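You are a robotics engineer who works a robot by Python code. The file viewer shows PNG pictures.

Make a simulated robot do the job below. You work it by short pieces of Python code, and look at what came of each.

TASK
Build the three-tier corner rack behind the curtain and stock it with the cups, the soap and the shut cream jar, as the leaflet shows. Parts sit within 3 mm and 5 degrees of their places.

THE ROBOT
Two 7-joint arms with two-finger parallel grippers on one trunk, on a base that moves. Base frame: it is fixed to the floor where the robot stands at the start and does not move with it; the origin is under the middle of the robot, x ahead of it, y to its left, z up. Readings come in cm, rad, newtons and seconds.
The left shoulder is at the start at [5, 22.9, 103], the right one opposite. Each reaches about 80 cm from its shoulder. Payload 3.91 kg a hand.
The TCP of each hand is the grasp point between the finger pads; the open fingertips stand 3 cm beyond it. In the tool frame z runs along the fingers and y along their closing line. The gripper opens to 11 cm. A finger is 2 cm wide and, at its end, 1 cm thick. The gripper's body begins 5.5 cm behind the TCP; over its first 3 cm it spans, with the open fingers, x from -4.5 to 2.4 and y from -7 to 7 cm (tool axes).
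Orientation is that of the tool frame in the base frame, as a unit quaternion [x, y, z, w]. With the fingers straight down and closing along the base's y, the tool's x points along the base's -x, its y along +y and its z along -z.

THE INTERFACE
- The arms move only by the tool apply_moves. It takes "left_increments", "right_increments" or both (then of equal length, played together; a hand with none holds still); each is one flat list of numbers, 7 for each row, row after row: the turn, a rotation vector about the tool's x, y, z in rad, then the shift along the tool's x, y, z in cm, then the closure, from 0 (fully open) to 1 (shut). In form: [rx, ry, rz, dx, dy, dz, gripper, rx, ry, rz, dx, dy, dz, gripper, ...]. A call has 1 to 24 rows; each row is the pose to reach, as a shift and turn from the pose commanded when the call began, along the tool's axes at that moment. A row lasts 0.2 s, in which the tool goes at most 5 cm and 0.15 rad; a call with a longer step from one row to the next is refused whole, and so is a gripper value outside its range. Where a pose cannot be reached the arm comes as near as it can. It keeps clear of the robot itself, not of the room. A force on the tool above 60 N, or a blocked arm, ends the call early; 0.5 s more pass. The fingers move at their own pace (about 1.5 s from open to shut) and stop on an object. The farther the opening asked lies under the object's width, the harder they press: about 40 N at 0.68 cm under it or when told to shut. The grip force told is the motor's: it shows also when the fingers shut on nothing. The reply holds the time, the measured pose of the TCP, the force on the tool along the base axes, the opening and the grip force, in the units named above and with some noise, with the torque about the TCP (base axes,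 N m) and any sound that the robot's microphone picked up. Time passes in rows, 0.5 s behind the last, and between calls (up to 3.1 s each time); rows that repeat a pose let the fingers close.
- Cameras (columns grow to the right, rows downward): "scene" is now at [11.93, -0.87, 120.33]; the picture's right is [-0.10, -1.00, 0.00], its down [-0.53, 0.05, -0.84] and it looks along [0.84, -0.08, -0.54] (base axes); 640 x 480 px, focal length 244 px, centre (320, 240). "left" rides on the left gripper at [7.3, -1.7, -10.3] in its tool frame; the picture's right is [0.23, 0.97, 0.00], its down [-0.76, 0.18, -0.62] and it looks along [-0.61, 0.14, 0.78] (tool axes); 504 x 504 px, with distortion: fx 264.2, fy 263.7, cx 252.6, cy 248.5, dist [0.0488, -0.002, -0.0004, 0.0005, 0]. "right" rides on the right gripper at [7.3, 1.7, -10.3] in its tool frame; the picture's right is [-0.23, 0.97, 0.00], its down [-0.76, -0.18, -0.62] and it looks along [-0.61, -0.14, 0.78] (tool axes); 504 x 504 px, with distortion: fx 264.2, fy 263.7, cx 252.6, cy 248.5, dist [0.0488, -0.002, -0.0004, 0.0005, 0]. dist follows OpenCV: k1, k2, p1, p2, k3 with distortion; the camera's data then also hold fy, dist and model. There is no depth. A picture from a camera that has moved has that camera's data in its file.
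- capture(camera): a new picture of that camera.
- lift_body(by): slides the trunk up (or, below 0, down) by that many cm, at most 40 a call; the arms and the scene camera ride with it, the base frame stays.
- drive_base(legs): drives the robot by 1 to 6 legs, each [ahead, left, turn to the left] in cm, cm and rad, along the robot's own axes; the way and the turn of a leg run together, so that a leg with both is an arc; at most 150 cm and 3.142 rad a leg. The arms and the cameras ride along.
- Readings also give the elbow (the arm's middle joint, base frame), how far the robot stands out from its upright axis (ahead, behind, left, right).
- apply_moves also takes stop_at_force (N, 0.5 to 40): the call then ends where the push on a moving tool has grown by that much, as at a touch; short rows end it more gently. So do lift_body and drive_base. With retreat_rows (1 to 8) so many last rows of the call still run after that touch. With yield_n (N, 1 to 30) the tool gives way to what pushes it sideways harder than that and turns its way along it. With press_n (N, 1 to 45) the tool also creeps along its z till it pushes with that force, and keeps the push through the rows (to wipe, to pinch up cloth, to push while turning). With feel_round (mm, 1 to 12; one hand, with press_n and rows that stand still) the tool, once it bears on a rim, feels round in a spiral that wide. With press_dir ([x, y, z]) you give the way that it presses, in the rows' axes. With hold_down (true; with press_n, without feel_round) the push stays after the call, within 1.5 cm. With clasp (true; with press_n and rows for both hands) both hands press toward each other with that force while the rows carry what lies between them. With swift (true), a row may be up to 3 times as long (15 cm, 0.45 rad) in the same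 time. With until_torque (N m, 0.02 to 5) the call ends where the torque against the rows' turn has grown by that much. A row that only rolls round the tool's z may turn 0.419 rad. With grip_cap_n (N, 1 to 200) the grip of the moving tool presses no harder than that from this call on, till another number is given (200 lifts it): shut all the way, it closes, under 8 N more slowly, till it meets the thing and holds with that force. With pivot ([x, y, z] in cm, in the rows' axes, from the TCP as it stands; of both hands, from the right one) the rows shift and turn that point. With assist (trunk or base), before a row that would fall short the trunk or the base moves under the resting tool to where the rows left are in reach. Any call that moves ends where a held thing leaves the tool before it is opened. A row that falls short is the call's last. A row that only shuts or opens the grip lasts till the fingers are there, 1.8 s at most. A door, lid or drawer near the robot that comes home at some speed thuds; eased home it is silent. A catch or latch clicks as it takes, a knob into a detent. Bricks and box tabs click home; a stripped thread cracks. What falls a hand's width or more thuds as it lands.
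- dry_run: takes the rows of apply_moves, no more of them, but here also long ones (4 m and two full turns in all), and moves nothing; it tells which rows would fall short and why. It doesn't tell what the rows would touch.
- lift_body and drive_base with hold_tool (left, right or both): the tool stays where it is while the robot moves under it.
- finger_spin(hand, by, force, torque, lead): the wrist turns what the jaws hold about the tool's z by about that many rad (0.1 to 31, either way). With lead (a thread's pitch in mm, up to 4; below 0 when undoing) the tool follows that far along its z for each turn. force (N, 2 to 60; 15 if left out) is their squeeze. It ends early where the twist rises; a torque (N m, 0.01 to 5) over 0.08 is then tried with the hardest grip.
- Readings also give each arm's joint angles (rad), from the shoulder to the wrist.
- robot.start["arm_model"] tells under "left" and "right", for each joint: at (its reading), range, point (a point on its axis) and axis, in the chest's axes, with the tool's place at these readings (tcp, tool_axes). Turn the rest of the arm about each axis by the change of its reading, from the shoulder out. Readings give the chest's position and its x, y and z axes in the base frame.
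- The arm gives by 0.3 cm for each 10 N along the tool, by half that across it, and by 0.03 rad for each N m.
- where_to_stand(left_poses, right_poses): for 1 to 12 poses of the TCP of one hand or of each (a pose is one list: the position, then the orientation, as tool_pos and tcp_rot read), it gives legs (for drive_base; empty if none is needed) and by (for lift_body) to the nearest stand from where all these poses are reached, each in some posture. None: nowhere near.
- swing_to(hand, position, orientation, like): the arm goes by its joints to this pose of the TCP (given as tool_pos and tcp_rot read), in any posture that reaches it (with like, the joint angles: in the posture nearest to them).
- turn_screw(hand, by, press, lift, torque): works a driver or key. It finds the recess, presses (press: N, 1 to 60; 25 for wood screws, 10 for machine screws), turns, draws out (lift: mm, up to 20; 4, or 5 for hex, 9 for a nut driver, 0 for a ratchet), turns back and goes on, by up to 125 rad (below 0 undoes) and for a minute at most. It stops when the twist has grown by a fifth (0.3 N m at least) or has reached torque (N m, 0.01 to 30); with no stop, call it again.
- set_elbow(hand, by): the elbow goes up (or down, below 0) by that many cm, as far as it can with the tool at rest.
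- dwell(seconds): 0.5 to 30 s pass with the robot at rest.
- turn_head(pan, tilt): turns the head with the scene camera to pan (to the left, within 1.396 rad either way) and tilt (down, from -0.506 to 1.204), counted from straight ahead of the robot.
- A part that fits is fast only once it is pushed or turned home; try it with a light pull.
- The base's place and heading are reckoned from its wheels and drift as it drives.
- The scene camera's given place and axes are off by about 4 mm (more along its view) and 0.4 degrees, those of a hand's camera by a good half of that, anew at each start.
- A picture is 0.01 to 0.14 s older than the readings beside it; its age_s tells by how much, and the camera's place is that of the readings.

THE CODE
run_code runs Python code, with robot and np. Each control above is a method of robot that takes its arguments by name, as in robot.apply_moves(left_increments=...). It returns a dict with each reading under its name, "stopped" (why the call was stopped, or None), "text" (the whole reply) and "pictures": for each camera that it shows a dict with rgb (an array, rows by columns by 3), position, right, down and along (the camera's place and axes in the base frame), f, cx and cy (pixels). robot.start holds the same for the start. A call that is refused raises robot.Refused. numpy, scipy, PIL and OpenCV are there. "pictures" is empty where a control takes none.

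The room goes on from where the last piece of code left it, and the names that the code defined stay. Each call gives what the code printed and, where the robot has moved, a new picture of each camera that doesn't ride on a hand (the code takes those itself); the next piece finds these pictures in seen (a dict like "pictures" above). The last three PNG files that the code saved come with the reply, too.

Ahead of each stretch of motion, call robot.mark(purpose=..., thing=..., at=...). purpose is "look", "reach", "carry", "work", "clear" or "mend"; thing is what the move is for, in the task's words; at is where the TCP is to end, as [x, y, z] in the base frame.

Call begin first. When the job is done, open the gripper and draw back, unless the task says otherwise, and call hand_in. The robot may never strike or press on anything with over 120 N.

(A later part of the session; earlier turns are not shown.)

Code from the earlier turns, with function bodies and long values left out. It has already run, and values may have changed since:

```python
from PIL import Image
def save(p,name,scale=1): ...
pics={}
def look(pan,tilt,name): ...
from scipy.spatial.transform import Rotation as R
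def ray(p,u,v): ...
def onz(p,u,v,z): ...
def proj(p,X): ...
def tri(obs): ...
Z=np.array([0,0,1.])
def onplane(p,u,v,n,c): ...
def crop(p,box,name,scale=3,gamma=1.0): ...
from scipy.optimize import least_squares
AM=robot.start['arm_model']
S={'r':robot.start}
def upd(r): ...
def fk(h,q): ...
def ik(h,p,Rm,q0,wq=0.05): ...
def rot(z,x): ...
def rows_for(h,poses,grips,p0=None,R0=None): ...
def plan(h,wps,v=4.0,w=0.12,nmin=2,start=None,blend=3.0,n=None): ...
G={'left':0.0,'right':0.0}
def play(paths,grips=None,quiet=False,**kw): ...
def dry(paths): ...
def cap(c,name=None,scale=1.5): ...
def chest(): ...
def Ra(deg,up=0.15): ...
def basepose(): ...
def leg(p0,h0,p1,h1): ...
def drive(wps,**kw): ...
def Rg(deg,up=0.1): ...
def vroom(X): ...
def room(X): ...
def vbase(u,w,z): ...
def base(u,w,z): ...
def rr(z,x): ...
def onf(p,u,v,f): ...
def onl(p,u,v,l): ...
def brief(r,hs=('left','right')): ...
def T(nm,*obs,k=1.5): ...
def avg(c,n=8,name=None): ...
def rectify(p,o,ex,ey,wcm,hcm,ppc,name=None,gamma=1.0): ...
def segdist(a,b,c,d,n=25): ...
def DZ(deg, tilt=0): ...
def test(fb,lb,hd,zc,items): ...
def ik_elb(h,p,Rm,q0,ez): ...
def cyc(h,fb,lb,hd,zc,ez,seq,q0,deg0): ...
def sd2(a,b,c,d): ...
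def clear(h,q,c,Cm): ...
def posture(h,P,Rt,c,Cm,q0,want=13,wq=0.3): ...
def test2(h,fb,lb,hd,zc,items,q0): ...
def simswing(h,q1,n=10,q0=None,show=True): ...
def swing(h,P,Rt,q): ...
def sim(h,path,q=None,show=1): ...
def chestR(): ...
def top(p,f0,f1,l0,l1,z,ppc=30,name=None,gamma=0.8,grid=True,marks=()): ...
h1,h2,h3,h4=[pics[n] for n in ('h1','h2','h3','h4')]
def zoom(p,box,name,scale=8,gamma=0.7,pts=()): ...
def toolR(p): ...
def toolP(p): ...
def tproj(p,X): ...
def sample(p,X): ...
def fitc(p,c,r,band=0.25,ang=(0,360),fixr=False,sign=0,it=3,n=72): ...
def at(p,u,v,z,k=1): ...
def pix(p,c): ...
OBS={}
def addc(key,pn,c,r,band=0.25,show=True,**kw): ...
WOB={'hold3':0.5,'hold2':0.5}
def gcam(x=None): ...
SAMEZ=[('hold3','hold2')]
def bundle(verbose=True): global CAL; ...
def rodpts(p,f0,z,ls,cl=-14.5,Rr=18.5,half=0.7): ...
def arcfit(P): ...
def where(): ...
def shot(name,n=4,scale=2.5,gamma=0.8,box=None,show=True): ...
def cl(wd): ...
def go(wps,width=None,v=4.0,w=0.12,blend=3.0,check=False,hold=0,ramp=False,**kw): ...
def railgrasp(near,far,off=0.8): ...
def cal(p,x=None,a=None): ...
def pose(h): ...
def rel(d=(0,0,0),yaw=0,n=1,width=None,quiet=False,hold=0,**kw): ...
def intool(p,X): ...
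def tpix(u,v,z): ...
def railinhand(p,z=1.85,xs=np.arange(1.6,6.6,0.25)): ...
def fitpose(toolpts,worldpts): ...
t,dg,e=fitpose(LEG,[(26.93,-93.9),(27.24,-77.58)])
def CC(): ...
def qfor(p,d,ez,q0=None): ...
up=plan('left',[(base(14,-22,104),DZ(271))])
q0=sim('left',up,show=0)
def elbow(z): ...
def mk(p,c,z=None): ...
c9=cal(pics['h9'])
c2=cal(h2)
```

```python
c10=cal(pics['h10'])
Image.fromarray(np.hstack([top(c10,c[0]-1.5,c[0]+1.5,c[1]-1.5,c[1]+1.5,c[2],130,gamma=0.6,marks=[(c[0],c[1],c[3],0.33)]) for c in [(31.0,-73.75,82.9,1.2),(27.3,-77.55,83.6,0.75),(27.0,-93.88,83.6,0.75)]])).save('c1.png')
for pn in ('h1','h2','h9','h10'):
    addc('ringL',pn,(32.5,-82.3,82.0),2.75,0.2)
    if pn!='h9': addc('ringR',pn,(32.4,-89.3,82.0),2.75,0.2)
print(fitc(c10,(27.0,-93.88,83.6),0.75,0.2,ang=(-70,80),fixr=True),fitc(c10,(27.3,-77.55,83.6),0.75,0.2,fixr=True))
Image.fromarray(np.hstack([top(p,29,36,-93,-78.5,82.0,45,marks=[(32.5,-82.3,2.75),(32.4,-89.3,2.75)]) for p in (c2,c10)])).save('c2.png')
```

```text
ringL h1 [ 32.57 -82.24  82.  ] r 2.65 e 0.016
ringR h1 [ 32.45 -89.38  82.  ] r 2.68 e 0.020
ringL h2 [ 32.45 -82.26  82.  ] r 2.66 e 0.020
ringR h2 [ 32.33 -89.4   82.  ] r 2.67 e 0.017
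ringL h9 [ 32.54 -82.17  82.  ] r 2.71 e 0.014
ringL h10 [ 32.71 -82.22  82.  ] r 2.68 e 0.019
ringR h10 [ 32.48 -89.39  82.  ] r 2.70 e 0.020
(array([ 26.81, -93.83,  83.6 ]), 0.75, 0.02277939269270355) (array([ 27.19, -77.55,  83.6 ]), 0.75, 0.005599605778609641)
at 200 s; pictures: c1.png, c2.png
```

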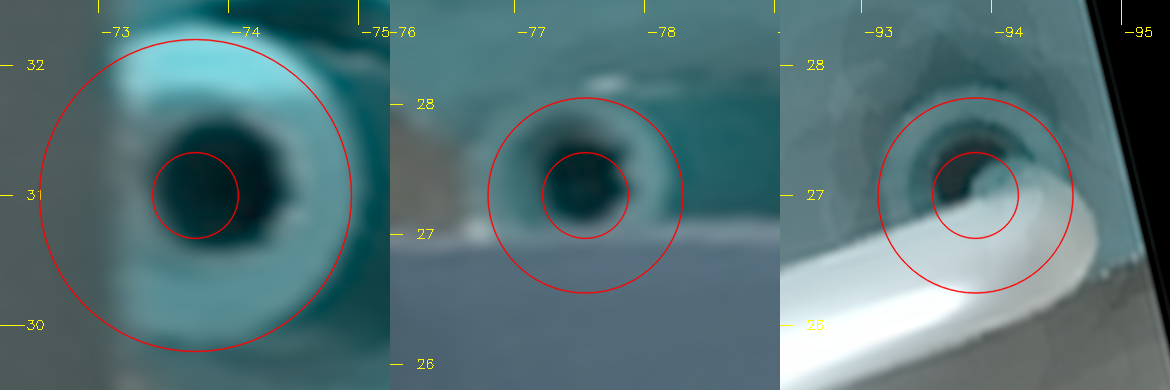

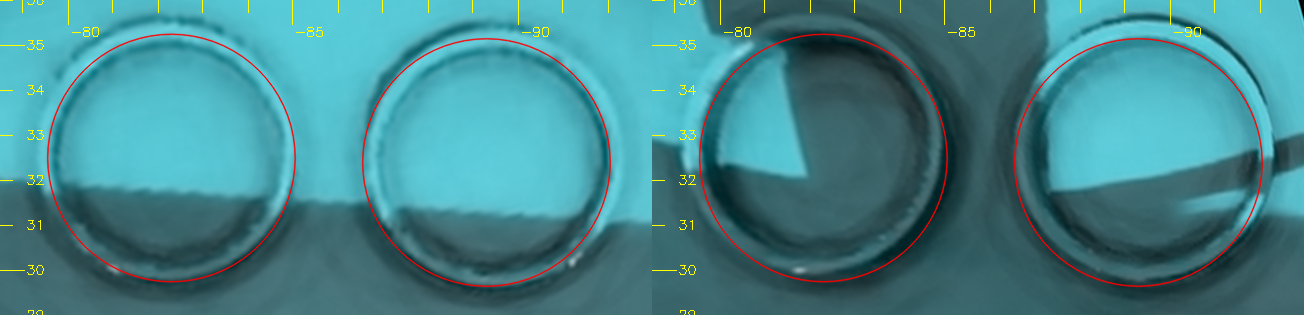

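```python
OBS['railL']={'h2':pix(c2,(27.23,-77.58,83.6)),'h9':pix(c9,(27.35,-77.5,83.6)),'h10':pix(c10,(27.40,-77.53,83.6))}
OBS['railR']={'h2':pix(c2,(26.93,-93.88,83.6)),'h10':pix(c10,(27.05,-93.85,83.6))}
SAMEZ+= [('railL','railR'),('ringL','ringR')];WOB.update(ringL=0.5,ringR=0.5)
LEG=[(7.52,-1.44),(-8.70,-1.96)]
t,dg,e=fitpose(LEG,[(27.05,-93.85),(27.40,-77.53)]);print(t,dg,e)
r=go([((t[0],t[1],89.9),dg)],v=1.5)
p=shot('h11',show=False)
Image.fromarray(np.hstack([top(p,c[0]-1.5,c[0]+1.5,c[1]-1.5,c[1]+1.5,c[2],130,gamma=0.6,marks=[(c[0],c[1],0.75,0.33)]) for c in [(27.40,-77.53,83.6),(27.05,-93.85,83.6)]])).save('c1.png')
print([room(p['P']+p['R'].apply([x,y,5.7])) for x,y in LEG])
```

```text
[ 25.53 -86.3 ] 270.60764570071564 0.04769872438920686
t=200.6 stopped=None
 left: room [ 25.44 -86.3   89.81] F [ 0.03 -0.41 -0.2 ] w 0.45 gf 39.5 elbow [ 21.59 -60.44 123.67] q [ 1.65  0.8  -2.16  1.56 -1.5   1.04 -0.06]
TCP [ 25.42 -86.28  89.82] deg 270.71 tilt mrad [-1.32 -2.39]
[array([ 26.95, -93.79,  84.13]), array([ 27.27, -77.57,  84.09])]
at 201 s; pictures: scene, c1.png
```

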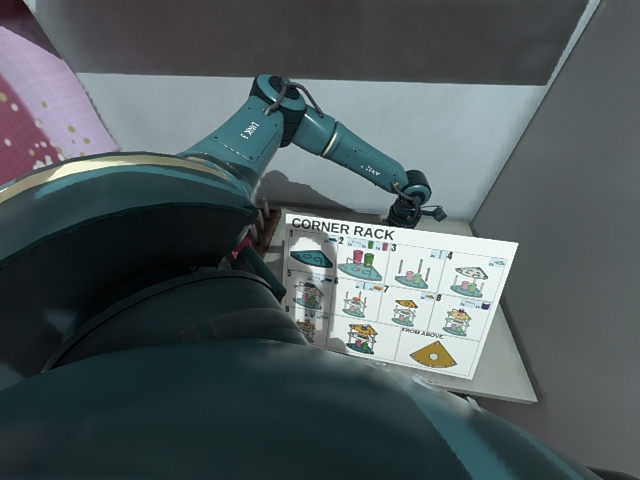

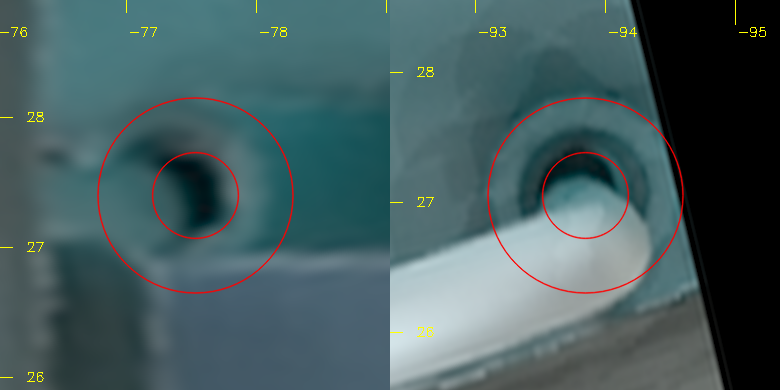

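```python
def push(d=(0,0),yaw=0,dz=3.0,step=0.3,force=6,pre=0.0,**kw):
    P,Rt=pose('left');R1=R.from_euler('z',np.radians(yaw))*Rt;P1=P+vbase(d[0],d[1],-pre)
    n=int(np.ceil((dz-pre)/step));tgt=([(P1,R1)] if (np.any(d) or yaw or pre) else [])+[(P1-Z*(dz-pre)*(i+1)/n,R1) for i in range(n)]
    r=play({'left':tgt},stop_at_force=force,**kw);where();print('torque',vroom(r['left_ft_torque']));return r
robot.mark(purpose="work", thing="rail", at=list(base(25.5,-86.3,87.2)))
r=push((0.1,0),0.35,dz=3.4,force=6)
p=shot('h12',show=False)
Image.fromarray(np.hstack([top(p,c[0]-1.5,c[0]+1.5,c[1]-1.5,c[1]+1.5,c[2],130,gamma=0.6,marks=[(c[0],c[1],0.75,0.33)]) for c in [(27.40,-77.53,83.6),(27.05,-93.85,83.6)]])).save('c1.png')
```

```text
t=203.4 stopped=stopped in row 12 (left hand): the force on the tool changed by as much as was asked; the commanded pose now lies on the row's line, as far along as the tool got
 left: room [ 25.41 -86.38  87.49] F [-0.66  0.42  0.8 ] w 0.45 gf 39.8 elbow [ 21.55 -61.74 122.5 ] q [ 1.61  0.77 -2.18  1.52 -1.5   0.99 -0.06]
TCP [ 25.42 -86.36  87.49] deg 270.86 tilt mrad [ 0.24 -2.85]
torque [ 0.01 -0.03  0.09]
at 203 s; pictures: scene, c1.png
```

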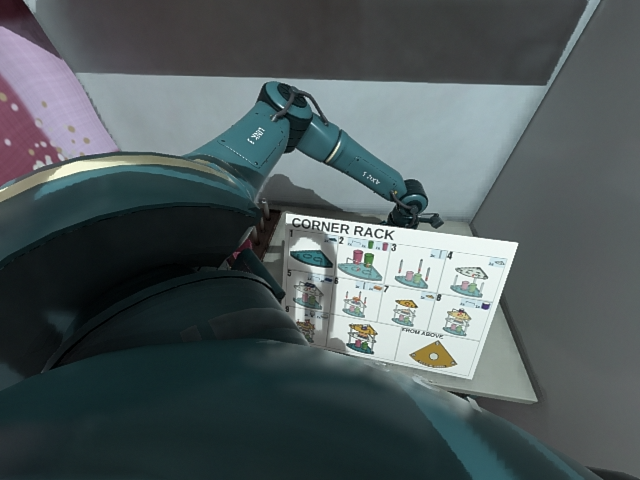

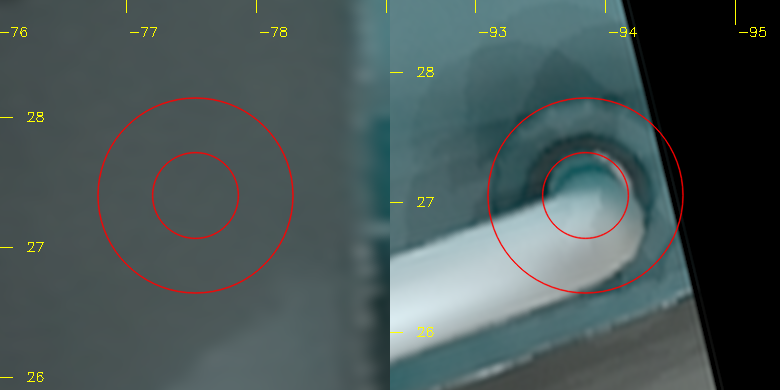

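```python
r=push(dz=1.5,step=0.15,force=22)
p=shot('h13',show=False)
Image.fromarray(np.hstack([zoom(q,(220,0,320,220),None,4,0.6) for q in (pics['h12'],p)])).save('c1.png')
```

```text
t=205.6 stopped=stopped in row 8 (left hand): the force on the tool changed by as much as was asked; the commanded pose now lies on the row's line, as far along as the tool got
 left: room [ 25.36 -86.36  87.46] F [0.86 2.9  4.  ] w 0.45 gf 40.1 elbow [ 21.5  -61.19 122.76] q [ 1.61  0.77 -2.18  1.52 -1.51  0.99 -0.06]
TCP [ 25.47 -86.32  87.45] deg 270.83 tilt mrad [ 2.53 -4.03]
torque [-0.01 -0.01  0.09]
at 206 s; pictures: scene, c1.png
```

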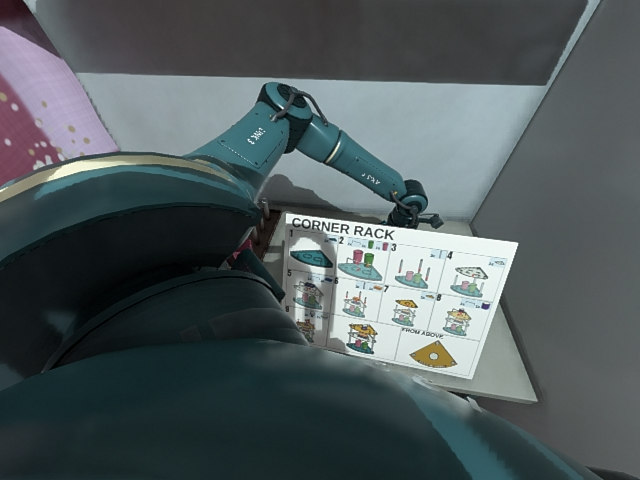

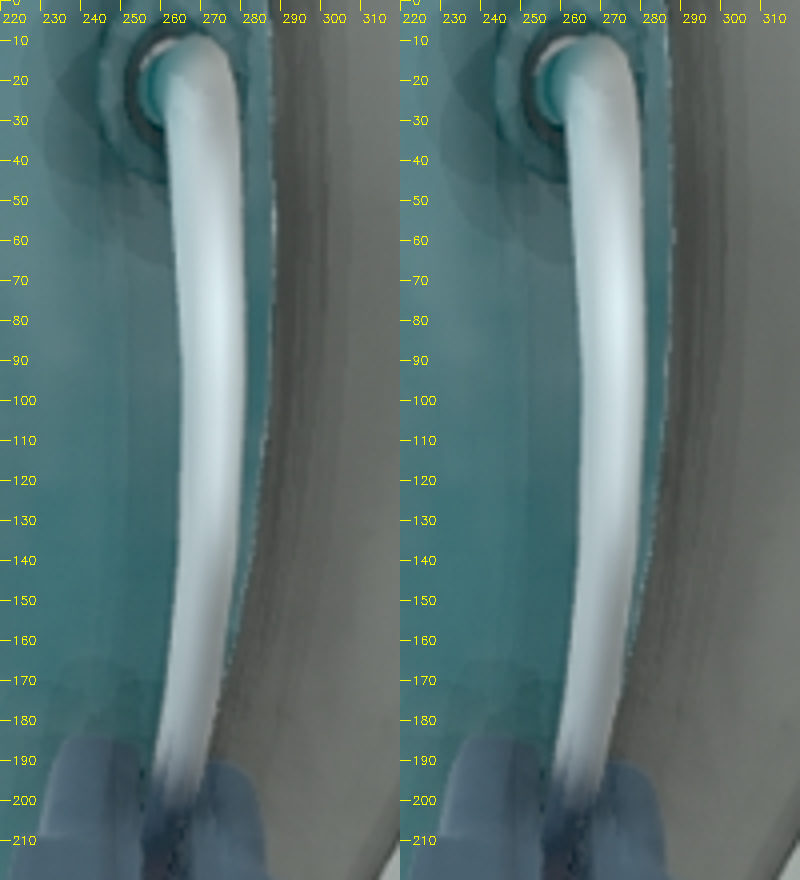

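```python
r=rel((0,0,0.45),n=3,hold=2,stop_at_force=9)
p=shot('h14',show=False)
c13=cal(pics['h13'])
for q in (c13,p): print(fitc(q,(32.48,-89.39,82.0),2.7,0.2))
Image.fromarray(np.hstack([zoom(q,(100,0,320,220),None,3,0.6) for q in (pics['h13'],p)])).save('c1.png')
```

```text
t=206.7 stopped=None
 left: room [ 25.38 -86.3   87.65] F [ 3.03 -0.61 -2.4 ] w 0.45 gf 39.8 elbow [ 21.64 -61.46 123.07] q [ 1.62  0.77 -2.18  1.53 -1.51  1.   -0.05]
TCP [ 25.37 -86.32  87.71] deg 270.74 tilt mrad [ 2.12 -1.84]
(array([ 32.55, -89.39,  82.  ]), np.float64(2.7035852203682094), 0.016308133749884504)
(array([ 32.48, -89.38,  82.  ]), np.float64(2.7113662014627433), 0.019051075939640644)
at 207 s; pictures: scene, c1.png
```

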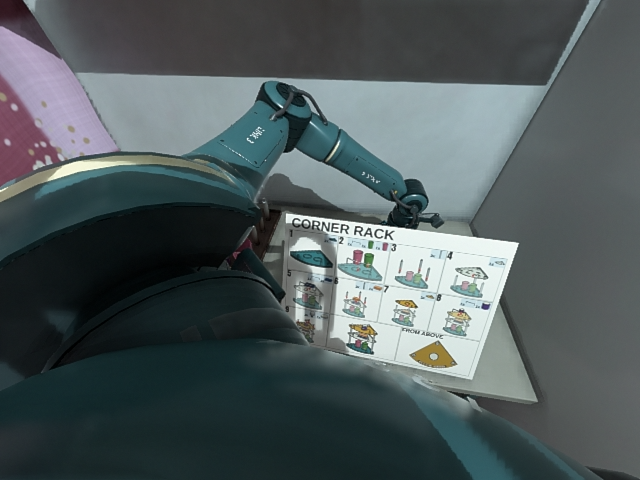

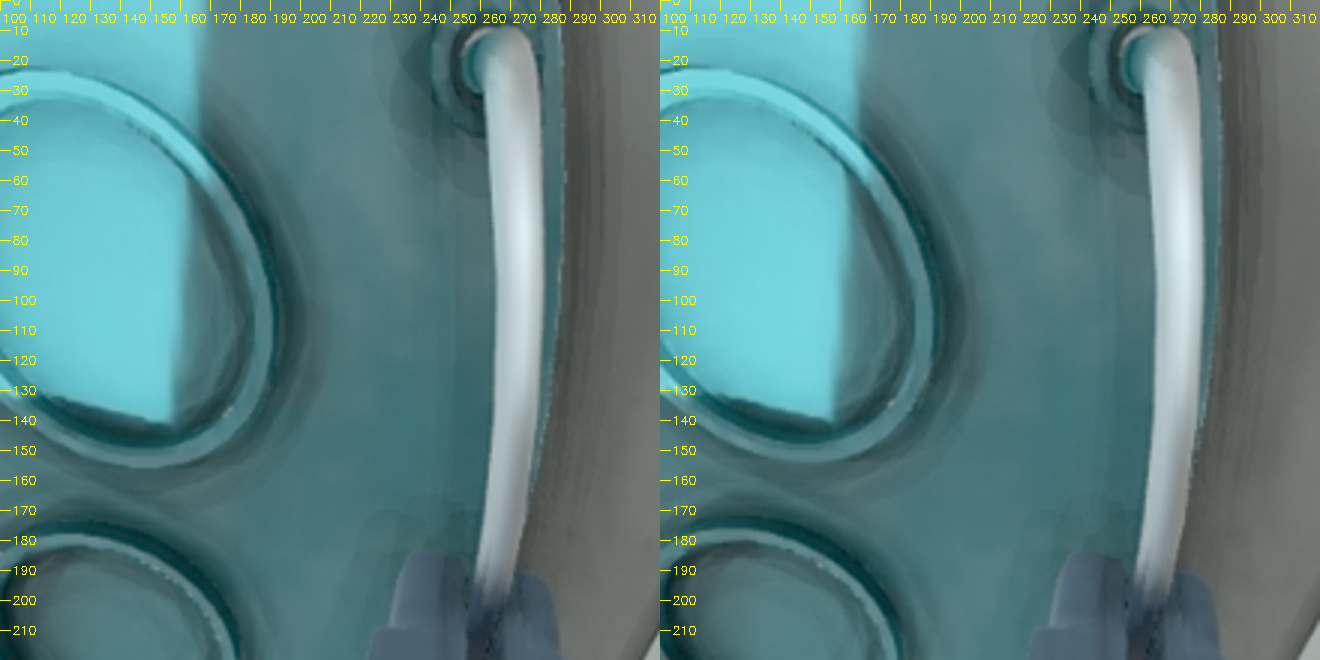

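```python
r=push(dz=1.2,step=0.2,force=20)
robot.mark(purpose="clear", thing="rail", at=list(base(28,-84,102)))
P,Rt=pose('left')
path=[(P,Rt)]+plan('left',[(P+Z*5,Rt),(base(29,-84,102),DZ(250))],blend=3)
r=play({'left':path},{'left':cl(3.5)});where()
p=shot('h15')
PT=bundle()
```

```text
t=208.2 stopped=None
 left: room [ 25.34 -86.23  87.57] F [-1.44  5.52 17.8 ] w 0.45 gf 40.2 elbow [ 21.42 -61.35 122.79] q [ 1.6   0.77 -2.17  1.52 -1.51  0.99 -0.06]
TCP [ 25.41 -86.23  87.52] deg 270.89 tilt mrad [ 3.36 -2.78]
torque [ 0.13 -0.05  0.05]
t=211.9 stopped=None
 left: room [ 28.94 -84.35 101.13] F [-0.83 -0.68  0.  ] w 3.57 gf 0.1 elbow [ 20.97 -56.34 127.97] q [ 1.87  0.92 -2.09  1.58 -1.38  1.3  -0.56]
TCP [ 28.96 -84.27 101.19] deg 250.43 tilt mrad [-5.76 -0.58]
CAL t [-0.31 -0.19  0.12] r mrad [-5.58  2.83  3.42] sd [0.04 0.02 0.1 ] [0.75 1.38 1.27]
grip [ 0.97  5.62  2.96  2.33 -6.49  2.54  4.62  2.93 -3.98] max res 0.47
apex [ 42.76 -85.96  82.73] [-0.13  0.01  0.04  0.26]
R [ 30.47 -97.75  82.73] [-0.16 -0.06  0.09 -0.02]
L [ 30.97 -73.67  82.73] [-0.08 -0.    0.17  0.12  0.16 -0.27]
hold3 [ 21.84 -22.51  82.41] [ 0.13 -0.06 -0.07  0.  ]
hold2 [ 17.38 -22.44  82.41] [-0.05  0.01  0.02  0.01]
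cor2 [17.46 -6.4  84.46] [-0.02 -0.02  0.01  0.02]
cor3 [21.94 -6.61 84.59] [-0.06 -0.11  0.04  0.08]
ringL [ 32.54 -82.15  81.88] [-0.12 -0.15  0.09  0.2  -0.41 -0.34  0.55  0.18]
ringR [ 32.41 -89.31  81.88] [-0.18 -0.12 -0.01  0.16  0.05  0.01]
railL [ 27.3  -77.51  83.51] [ 0.09  0.17 -0.13 -0.42  0.37  0.21]
railR [ 26.99 -93.77  83.52] [ 0.24  0.04  0.07 -0.11]
[-0.02 -0.01 -0.   -0.03  0.    0.03  0.  ]
at 212 s; pictures: scene, h15.png
```

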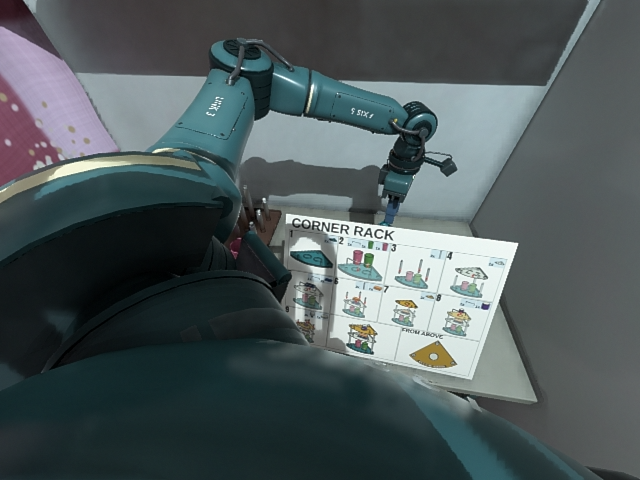

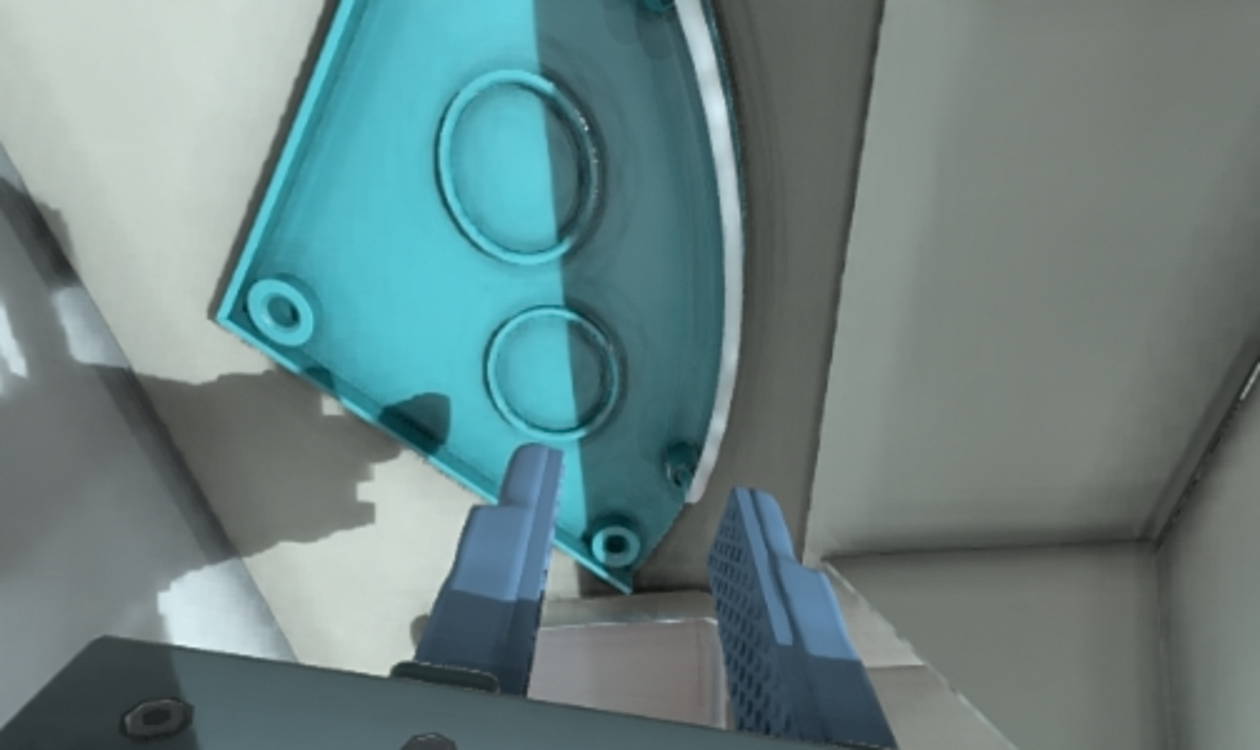

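```python
for k,c,r_ in [('apex',(42.76,-85.96,82.73),1.2),('L',(30.97,-73.67,82.73),1.2),('ringL',(32.54,-82.15,81.88),2.7),('ringR',(32.41,-89.31,81.88),2.7)]:
    addc(k,'h15',c,r_,0.25)
c3=cal(h3)
for z in (88,89): print(z,'green',fitc(c3,at(c3,983,510,z,2.5),3.0,0.4,ang=(60,330)),'pink',fitc(c3,at(c3,561,260,z,2.5),3.0,0.4))
robot.mark(purpose="reach", thing="green cup", at=list(base(9,-28.5,88)))
r=go([((28,-54,103),260),((13,-34,101),260),((10,-30.5,97),260)],width=9.0,blend=8,check=True)
p=shot('h16')
```

```text
apex h15 [ 42.69 -86.03  82.73] r 1.20 e 0.006
L h15 [ 30.93 -73.75  82.73] r 1.20 e 0.008
ringL h15 [ 32.58 -82.29  81.88] r 2.66 e 0.013
ringR h15 [ 32.46 -89.4   81.88] r 2.85 e 0.006
88 green (array([  9.34, -28.02,  88.  ]), np.float64(2.756712799500031), 0.029284609924164207) pink (array([ 23.48, -44.89,  88.  ]), np.float64(2.9473568962701857), 0.009305585617094686)
89 green (array([  9.69, -28.76,  89.  ]), np.float64(2.661066021837475), 0.024708795509717926) pink (array([ 23.33, -45.03,  89.  ]), np.float64(2.8422632671223464), 0.010573024929329551)
16 tcp [ 10.  -30.5  97. ] elb [-11.5  -31.88 136.98] q [ 0.95  2.56 -1.89  2.03 -1.29  0.78 -1.72] e0.00 leaf 30.6
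least leaf 15.8
t=216.2 stopped=None
 left: room [ 10.41 -30.38  96.81] F [-0.32 -0.31 -0.3 ] w 9.02 gf 0.1 elbow [ -9.78 -32.57 138.1 ] q [ 0.87  2.53 -1.89  2.01 -1.22  0.72 -1.77]
TCP [ 10.4  -30.4   96.78] deg 259.50 tilt mrad [-4.38 -0.78]
at 216 s; pictures: scene, h16.png
```

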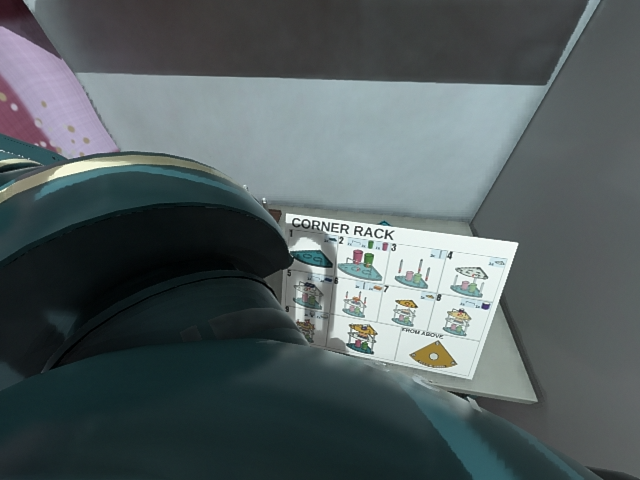

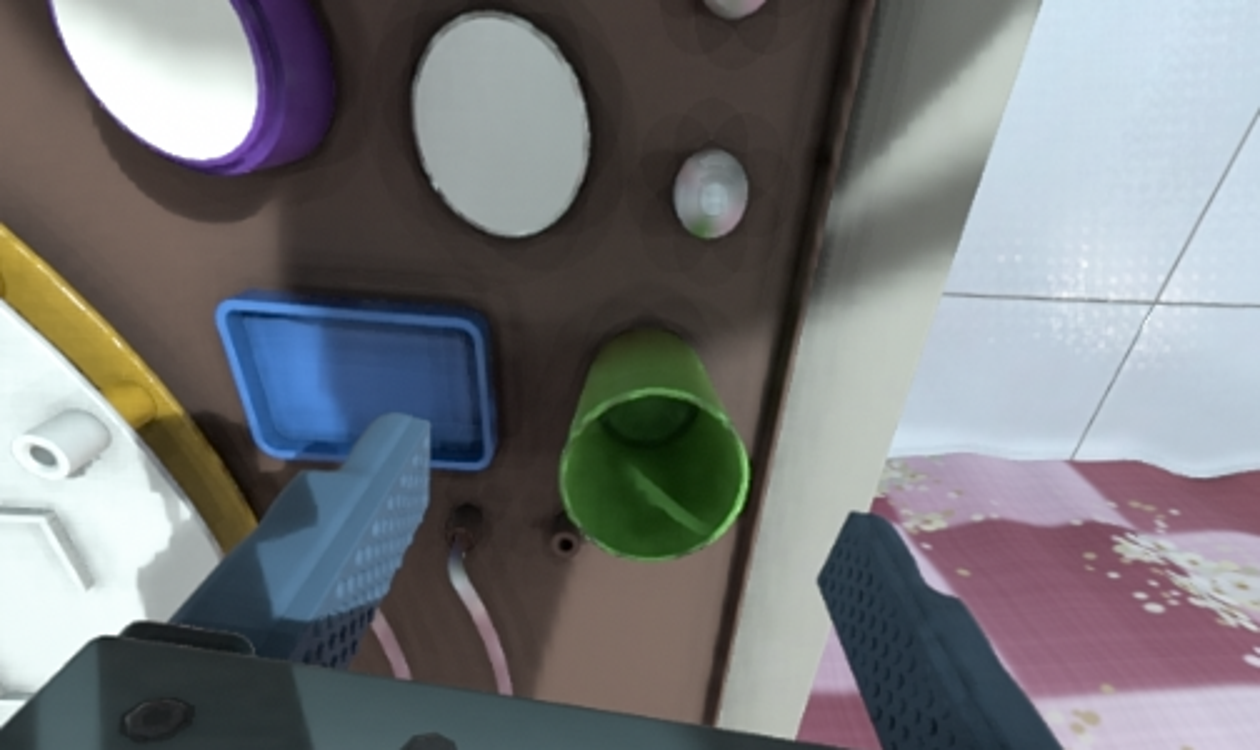

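```python
def two(key,views,c,r,band=0.25,store=True,**kw):
    c=np.array(c,float)
    for it in range(3):
        obs=[];rs=[]
        for pn in views:
            kw2=dict(kw)
            if isinstance(pn,tuple): kw2['ang']=pn[1];pn=pn[0]
            p=cal(pics[pn]);c2,r2,e=fitc(p,c,r,band if it==0 else min(band,0.2),**kw2);obs.append((p,*pix(p,c2)));rs.append((round(float(r2),2),round(e,3)))
            if store: OBS.setdefault(key,{})[pn]=pix(p,c2)
        X,e=tri(obs);c=room(X);r=np.mean([a for a,b in rs])
    print(key,c,rs,e);return c,r
h16=pics['h16'];c16=cal(h16)
for nm,a_,b_ in [('green',(983,510),(655,470)),('lid',(809,342),(501,122)),('knob',(955,320),(711,193)),('dish',(683,575),(277,458))]:
    T(nm,(c3,*a_),(c16,*b_),k=2.5)
GC=two('green',['h3','h16'],(9.4,-28.5,88.5),2.85,0.35,store=False)
LID=two('lid',['h3','h16'],(14.5,-36.3,81.7),2.6,0.35)
Image.fromarray(np.hstack([top(p,4,14,-34,-24,GC[0][2],45,marks=[(*GC[0][:2],GC[1])]) for p in (c3,c16)]+[top(c16,4,14,-34,-24,80.45,45,marks=[(*GC[0][:2],2.3)])])).save('c1.png')
Image.fromarray(np.hstack([top(p,11,26,-42,-31,LID[0][2],45,marks=[(*LID[0][:2],LID[1])]) for p in (c3,c16)])).save('c2.png')
```

```text
green [  9.81 -29.12  89.25] [0.06, 0.06]
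lid [ 14.56 -36.58  81.86] [0.05, 0.05]
knob [  8.18 -35.2   82.6 ] [0.04, 0.04]
dish [ 24.96 -24.97  80.64] [0.06, 0.06]
green [  9.72 -28.63  88.89] [(2.69, 0.021), (2.63, 0.011)] [0.06, 0.06]
lid [ 14.57 -36.28  81.77] [(2.57, 0.025), (2.61, 0.01)] [0.04, 0.04]
at 216 s; pictures: c1.png, c2.png
```

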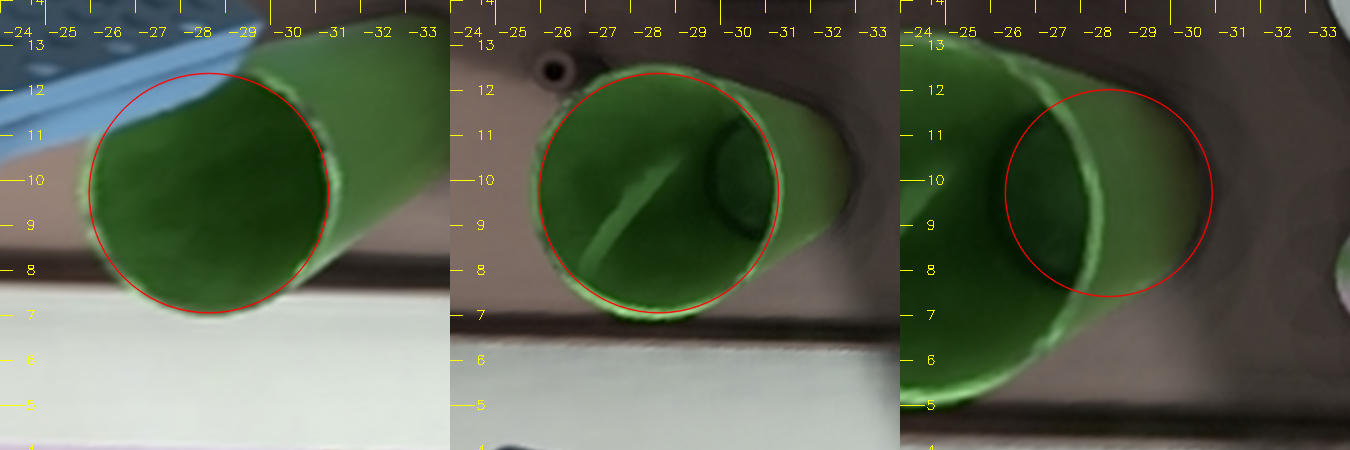

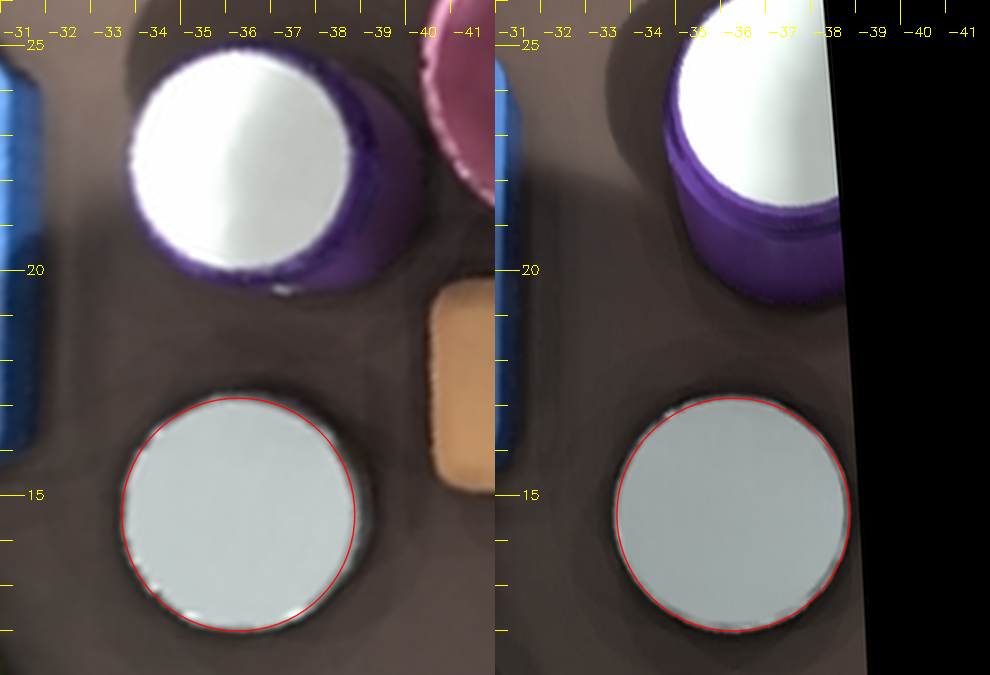

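```python
r=go([((9.72,-28.9,92.5),260),((9.72,-28.6,88.0),260)],v=3,check=True)
P,Rt=pose('left');d=np.array([9.72,-28.6,88.0])-room(P)
r=rel((d[0],d[1],0),width=0,hold=3,grip_cap_n=15)
p=shot('h17',show=False);GP=pose('left')
print(fitc(p,(9.72,-28.6,88.9),2.8,0.15,ang=(200,340),fixr=True))
crop(p,(0,0,504,300),'c1.png',2,0.7)
```

```text
4 tcp [  9.72 -28.6   88.  ] elb [ -5.58 -30.27 132.83] q [ 1.    2.33 -2.17  1.86 -1.31  0.52 -1.73] e0.00 leaf 30.5
least leaf 30.5
t=217.6 stopped=None
 left: room [  9.34 -28.38  88.32] F [0.19 0.06 0.3 ] w 9.02 gf 0.1 elbow [ -4.6  -31.12 133.87] q [ 0.93  2.32 -2.16  1.86 -1.23  0.46 -1.78]
TCP [  9.39 -28.41  88.27] deg 260.07 tilt mrad [ 4.2 -0.9]
t=219.0 stopped=None
 left: room [  9.84 -28.58  88.4 ] F [0.58 0.81 0.7 ] w 7.82 gf 0.2 elbow [ -4.67 -30.73 133.69] q [ 0.93  2.31 -2.15  1.86 -1.23  0.47 -1.76]
TCP [  9.84 -28.57  88.36] deg 260.31 tilt mrad [5.36 1.4 ]
(array([  9.76, -28.6 ,  88.9 ]), 2.8, 0.004110097270562098)
at 220 s; pictures: scene, c1.png
```

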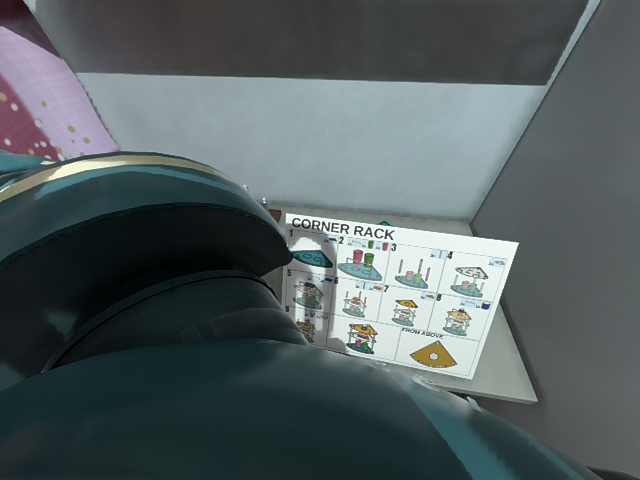

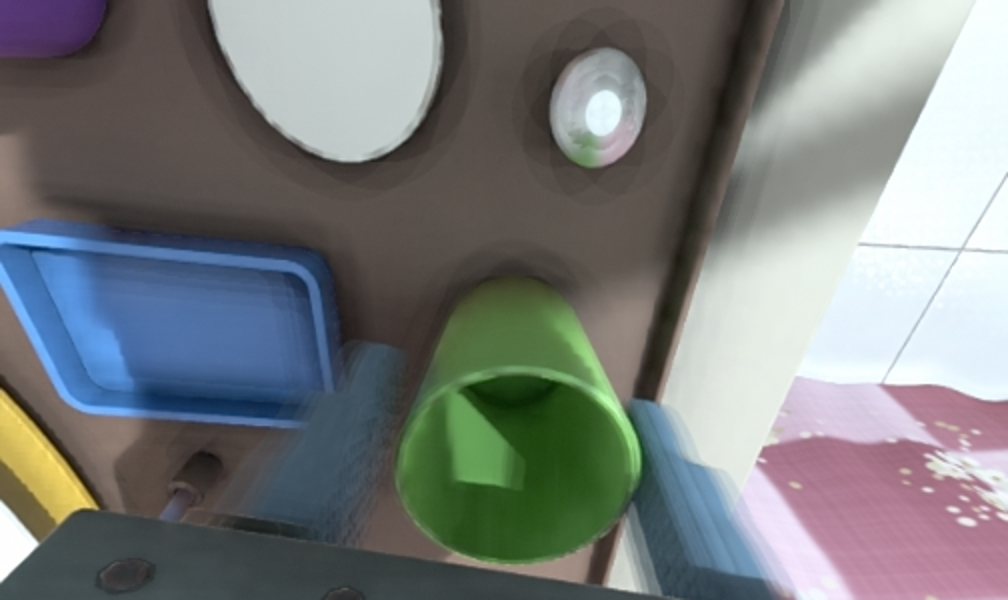

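```python
def grip(cap=200,n=1,width=0):
    r=upd(robot.apply_moves(left_increments=[0,0,0,0,0,0,cl(width)]*n,grip_cap_n=cap));G['left']=cl(width);brief(r,['left']);return r
r=grip(15)
p=shot('h17',show=False);GP=pose('left');where()
print(fitc(p,(9.76,-28.6,88.9),2.8,0.15,ang=(200,340),fixr=True))
crop(p,(0,0,504,300),'c1.png',2,0.7)
```

```text
t=221.2 stopped=None
 left: room [  9.85 -28.58  88.4 ] F [ 0.84 -0.68  0.4 ] w 5.64 gf 12.4 elbow [ -4.29 -30.75 133.91] q [ 0.93  2.31 -2.15  1.86 -1.23  0.47 -1.77]
TCP [  9.85 -28.58  88.36] deg 260.35 tilt mrad [5.58 1.31]
(array([  9.86, -28.45,  88.9 ]), 2.8, 0.015994728054326474)
at 221 s; pictures: scene, c1.png
```

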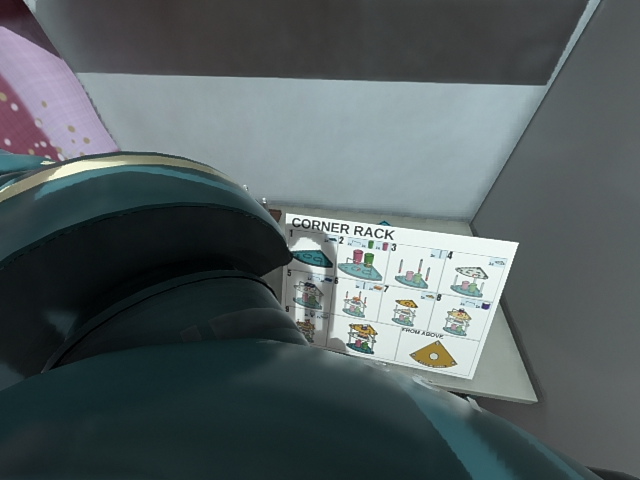

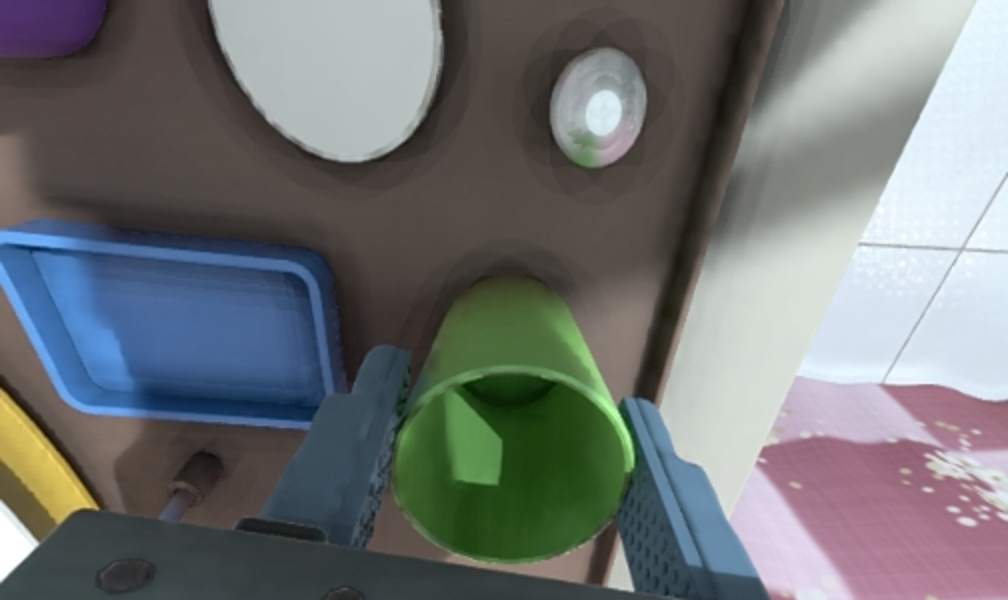

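```python
S['cmd']=None
def start():
    return S['cmd'] if S.get('cmd') is not None else pose('left')
def play(paths,grips=None,quiet=False,ref=None,**kw):
    grips=grips or {};h='left';path=list(paths[h]);N=len(path)
    g=grips.get(h,G[h]);gl=(list(g)+[g[-1]]*(N-len(g))) if np.ndim(g) else [g]*N
    nc=int(np.ceil(N/24));sz=int(np.ceil(N/nc));ref=ref or pose(h)
    for i in range(0,N,sz):
        r=upd(robot.apply_moves(left_increments=rows_for(h,path[i:i+sz],gl[i:i+sz],*ref),**kw))
        G[h]=gl[min(i+sz,N)-1];ref=path[min(i+sz,N)-1]
        if r['stopped']: break
    S['cmd']=None
    if not quiet: brief(r,[h])
    return r
def mkpath(wps,st=None,**kw): return plan('left',[(base(*p),(DZ(d) if np.isscalar(d) else d)) for p,d in wps],start=st or start(),**kw)
def go(wps,width=None,v=4.0,w=0.12,blend=3.0,check=True,hold=0,minleaf=8.0,first=0,gfrom=0,**kw):
    st=start();path=[st]*first+mkpath(wps,st,v=v,w=w,blend=blend)
    if check:
        sim('left',path,show=0)
        if S['minleaf']<minleaf or S['maxe']>0.3: raise RuntimeError('path not clear')
    long=len(path)>7;path=path+[path[-1]]*hold
    g={} if width is None else {'left':[G['left']]*gfrom+[cl(width)]}
    r=play({'left':path},g,ref=st,**kw);where()
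    if long and not r['stopped']: S['cmd']=path[-1]
    return r
def sim(h,path,q=None,show=1):
    c,Cm=CC();m=99;me=0
    q=np.array(S['r'][h+'_joint angles']) if q is None else q
    for i,(p,Rt) in enumerate(path):
        q,e=ik(h,Cm.T@(p-c),Cm.T@Rt.as_matrix(),q)
        cl_,pts=clear(h,q,c,Cm);m=min(m,cl_);me=max(me,e)
        if (show and i%show==0) or i==len(path)-1 or e>0.1: print('sim',i,room(p),'elb',pts[3],'q',q,'e%.2f'%e,'leaf %.1f least %.1f'%(cl_,m))
    S['minleaf']=m;S['maxe']=me
    return q
RR_=np.array([32.43,-89.35]);RL_=np.array([32.55,-82.2])
robot.mark(purpose="carry", thing="green cup", at=list(base(*RR_,89.5)))
r=go([((10,-29,101),260),((22,-46,105),260),((31,-62,105),260),((32.4,-80,103),260)],blend=7,hold=1)
if S['r']['left_elbow'][2]<126: elbow(129)
r=go([((RR_[0],RR_[1]+0.3,99),260),((*RR_,92.0),260)],blend=4)
p=shot('h18')
```

```text
sim 18 [ 32.4 -80.  103. ] elb [ 16.57 -61.55 139.71] q [-0.8   2.57  0.16  1.54 -0.68  0.89 -0.83] e0.00 leaf 21.8 least 19.5
t=226.1 stopped=None
 left: room [ 32.42 -80.02 102.85] F [ 0.13 -0.06  0.  ] w 5.64 gf 11.8 elbow [ 17.98 -58.05 136.78] q [-0.85  2.41  0.35  1.53 -0.92  1.   -0.69]
TCP [ 32.43 -79.98 102.86] deg 259.99 tilt mrad [-1.01  3.16]
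sim 3 [ 32.43 -88.98  96.96] elb [ 19.5  -65.49 132.11] q [-1.15  2.57  0.55  1.32 -0.94  0.95 -0.61] e0.96 leaf 18.1 least 18.1
sim 4 [ 32.43 -89.28  93.69] elb [ 19.54 -65.39 132.02] q [-1.15  2.57  0.48  1.39 -0.93  0.81 -0.6 ] e2.61 leaf 16.4 least 16.4
sim 5 [ 32.43 -89.35  92.  ] elb [ 19.57 -65.34 131.98] q [-1.15  2.57  0.44  1.42 -0.93  0.74 -0.59] e3.51 leaf 15.5 least 15.5
Traceback (most recent call last):
  File "code85", line 40, in <module>
    r=go([((RR_[0],RR_[1]+0.3,99),260),((*RR_,92.0),260)],blend=4)
  File "code85", line 21, in go
    if S['minleaf']<minleaf or S['maxe']>0.3: raise RuntimeError('path not clear')
                                              ^^^^^^^^^^^^^^^^^^^^^^^^^^^^^^^^^^^^
RuntimeError: path not clear
at 226 s; pictures: scene
```

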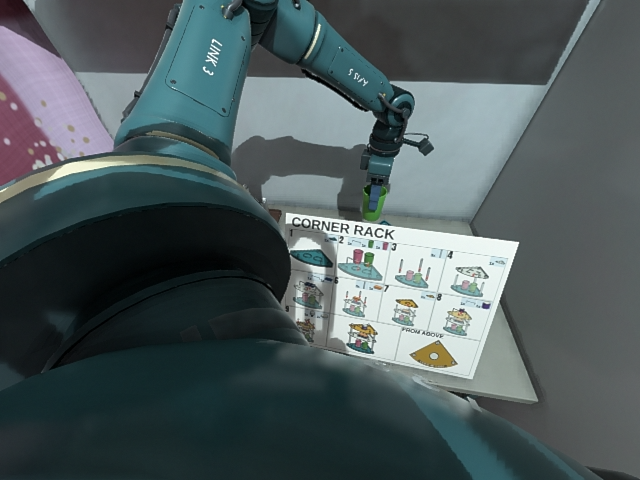

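```python
def simelb(q,ez,P,Rt):
    c,Cm=CC();q=q.copy()
    for k in range(200):
        z=fk('left',q)[2][3][2]+c[2]
        if abs(z-ez)<0.2: break
        J=np.zeros((6,7));Jz=np.zeros(7);a0,b0,p0=fk('left',q)
        for i in range(7):
            d=np.zeros(7);d[i]=1e-5;a,b,pp=fk('left',q+d);J[:3,i]=(a-a0)/1e-5;J[3:,i]=20*R.from_matrix(b@b0.T).as_rotvec()/1e-5;Jz[i]=(pp[3][2]-p0[3][2])/1e-5
        n=np.linalg.svd(J)[2][-1];s=n@Jz
        q=q+n*np.clip((ez-z)/s,-0.05,0.05);q,e=ik('left',Cm.T@(P-c),Cm.T@Rt.as_matrix(),q)
    return q
for l in (-54,-58,-61):
    pa=mkpath([((30,l,105),260)]);q=sim('left',pa,show=0)
    for ez in (123,):
        q2=simelb(q,ez,*pa[-1]);print(l,ez,q2)
        sim('left',mkpath([((32.4,-84,103),260),((*RR_,89.5),260)],st=pa[-1],blend=6),q=q2,show=0)
```

```text
sim 7 [ 30. -54. 105.] elb [  8.17 -40.2  139.4 ] q [ 0.14  2.17 -0.68  1.85 -1.04  1.   -1.11] e0.00 leaf 21.4 least 20.5
-54 123 [ 1.55  1.81 -1.52  1.85 -1.56  1.6  -0.94]
sim 12 [ 32.43 -89.35  89.5 ] elb [ 20.67 -62.87 116.52] q [ 1.32  0.71 -1.61  1.15 -1.67  1.31 -0.52] e0.00 leaf 9.1 least 9.1
sim 6 [ 30. -58. 105.] elb [  9.83 -41.38 138.87] q [ 0.03  2.14 -0.51  1.86 -1.07  1.02 -0.99] e0.00 leaf 20.6 least 20.5
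-58 123 [ 1.54  1.72 -1.51  1.86 -1.56  1.6  -0.83]
sim 11 [ 32.43 -89.35  89.5 ] elb [ 20.64 -62.84 116.39] q [ 1.31  0.71 -1.6   1.15 -1.67  1.31 -0.52] e0.00 leaf 8.9 least 8.9
sim 5 [ 30. -61. 105.] elb [ 11.18 -42.51 138.42] q [-0.07  2.13 -0.37  1.86 -1.09  1.04 -0.9 ] e0.00 leaf 20.5 least 20.5
-61 123 [ 1.46  1.65 -1.43  1.86 -1.55  1.6  -0.76]
sim 10 [ 32.43 -89.35  89.5 ] elb [ 20.48 -62.69 115.63] q [ 1.27  0.71 -1.53  1.15 -1.72  1.34 -0.53] e0.00 leaf 8.2 least 8.2
at 226 s; pictures: none, as the robot has not moved
```

```python
robot.mark(purpose="mend", thing="green cup", at=list(base(30,-59,105)))
r=go([((30,-59,105),260)])
r=elbow(124)
S['cmd']=None
sim('left',mkpath([((32.4,-84,103),260),((*RR_,89.5),260)],blend=6),show=0);
```

```text
sim 6 [ 30. -59. 105.] elb [ 10.27 -41.68 138.67] q [ 0.    2.13 -0.46  1.86 -1.08  1.03 -0.96] e0.00 leaf 20.5 least 20.5
t=228.4 stopped=None
 left: room [ 30.04 -59.24 104.93] F [-0.25  0.13  0.  ] w 5.64 gf 11.9 elbow [ 10.38 -40.56 137.  ] q [ 0.05  2.07 -0.45  1.86 -1.16  1.1  -0.92]
TCP [ 30.05 -59.22 104.88] deg 259.83 tilt mrad [-2.6  4.7]
t=230.4 stopped=None
 left: room [ 30.06 -59.21 104.95] F [ 0.06 -0.51 -0.5 ] w 5.64 gf 12.0 elbow [ 10.61 -36.23 124.81] q [ 1.05  1.71 -1.07  1.86 -1.51  1.55 -0.81]
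sim 10 [ 32.43 -89.35  89.5 ] elb [ 19.42 -62.48 112.04] q [ 1.1   0.68 -1.2   1.15 -1.92  1.48 -0.56] e0.00 leaf 4.7 least 4.7
at 230 s; pictures: scene
```

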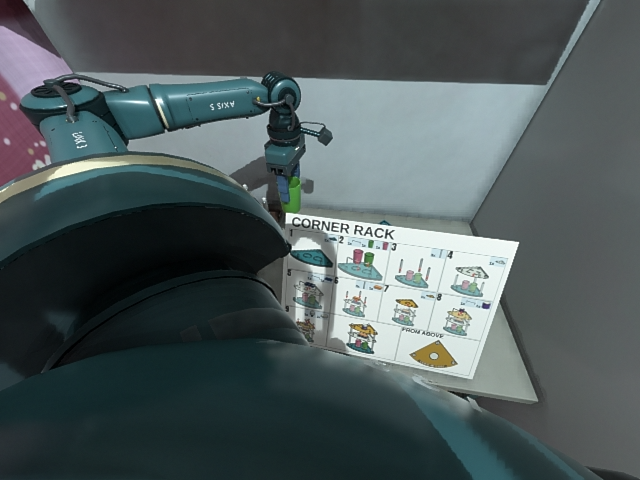

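```python
def swingcheck(q1,q0=None,n=20):
    c,Cm=CC();q0=np.array(S['r']['left_joint angles']) if q0 is None else q0;out=[]
    for t_ in np.linspace(0,1,n+1):
        q=q0+(q1-q0)*t_;p,Rm,pts=fk('left',q);cl_,pp=clear('left',q,c,Cm)
        out.append(np.r_[room(Cm@p+c),np.degrees(np.arccos(np.clip(-(Cm@Rm)[2,2],-1,1))),cl_])
    out=np.array(out);print('swing q',q1);print(out[::4]);return out
def swingto(p,d,ez,q0=None,zmin=None,run=True):
    q=qfor(p,d,ez,q0);out=swingcheck(q)
    if not run: return q
    if out[:,4].min()<10 or (zmin and out[:,2].min()<zmin): raise RuntimeError('swing not clear')
    Rt=DZ(d) if np.isscalar(d) else d
    r=swing('left',base(*p),Rt,q);where();S['cmd']=(base(*p),Rt);return r
q=swingto((32.4,-87,102),260,127,run=False)
sim('left',mkpath([((*RR_,89.5),260)],st=(base(32.4,-87,102),DZ(260))),q=q,show=0);
```

```text
swing q [ 1.79  0.82 -1.99  1.35 -1.36  1.36 -0.5 ]
[[ 30.06 -59.15 105.03   0.44  19.36]
 [ 30.53 -65.16 101.83   6.53  16.61]
 [ 30.66 -71.42  99.94   9.97  14.83]
 [ 30.76 -77.36  99.31   9.99  14.55]
 [ 31.23 -82.59  99.95   6.61  16.05]
 [ 32.4  -87.   102.     0.    18.31]]
sim 4 [ 32.43 -89.35  89.5 ] elb [ 21.06 -64.48 121.  ] q [ 1.53  0.67 -2.02  1.15 -1.39  1.13 -0.53] e0.00 leaf 12.4 least 12.4
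at 230 s; pictures: none, as the robot has not moved
```

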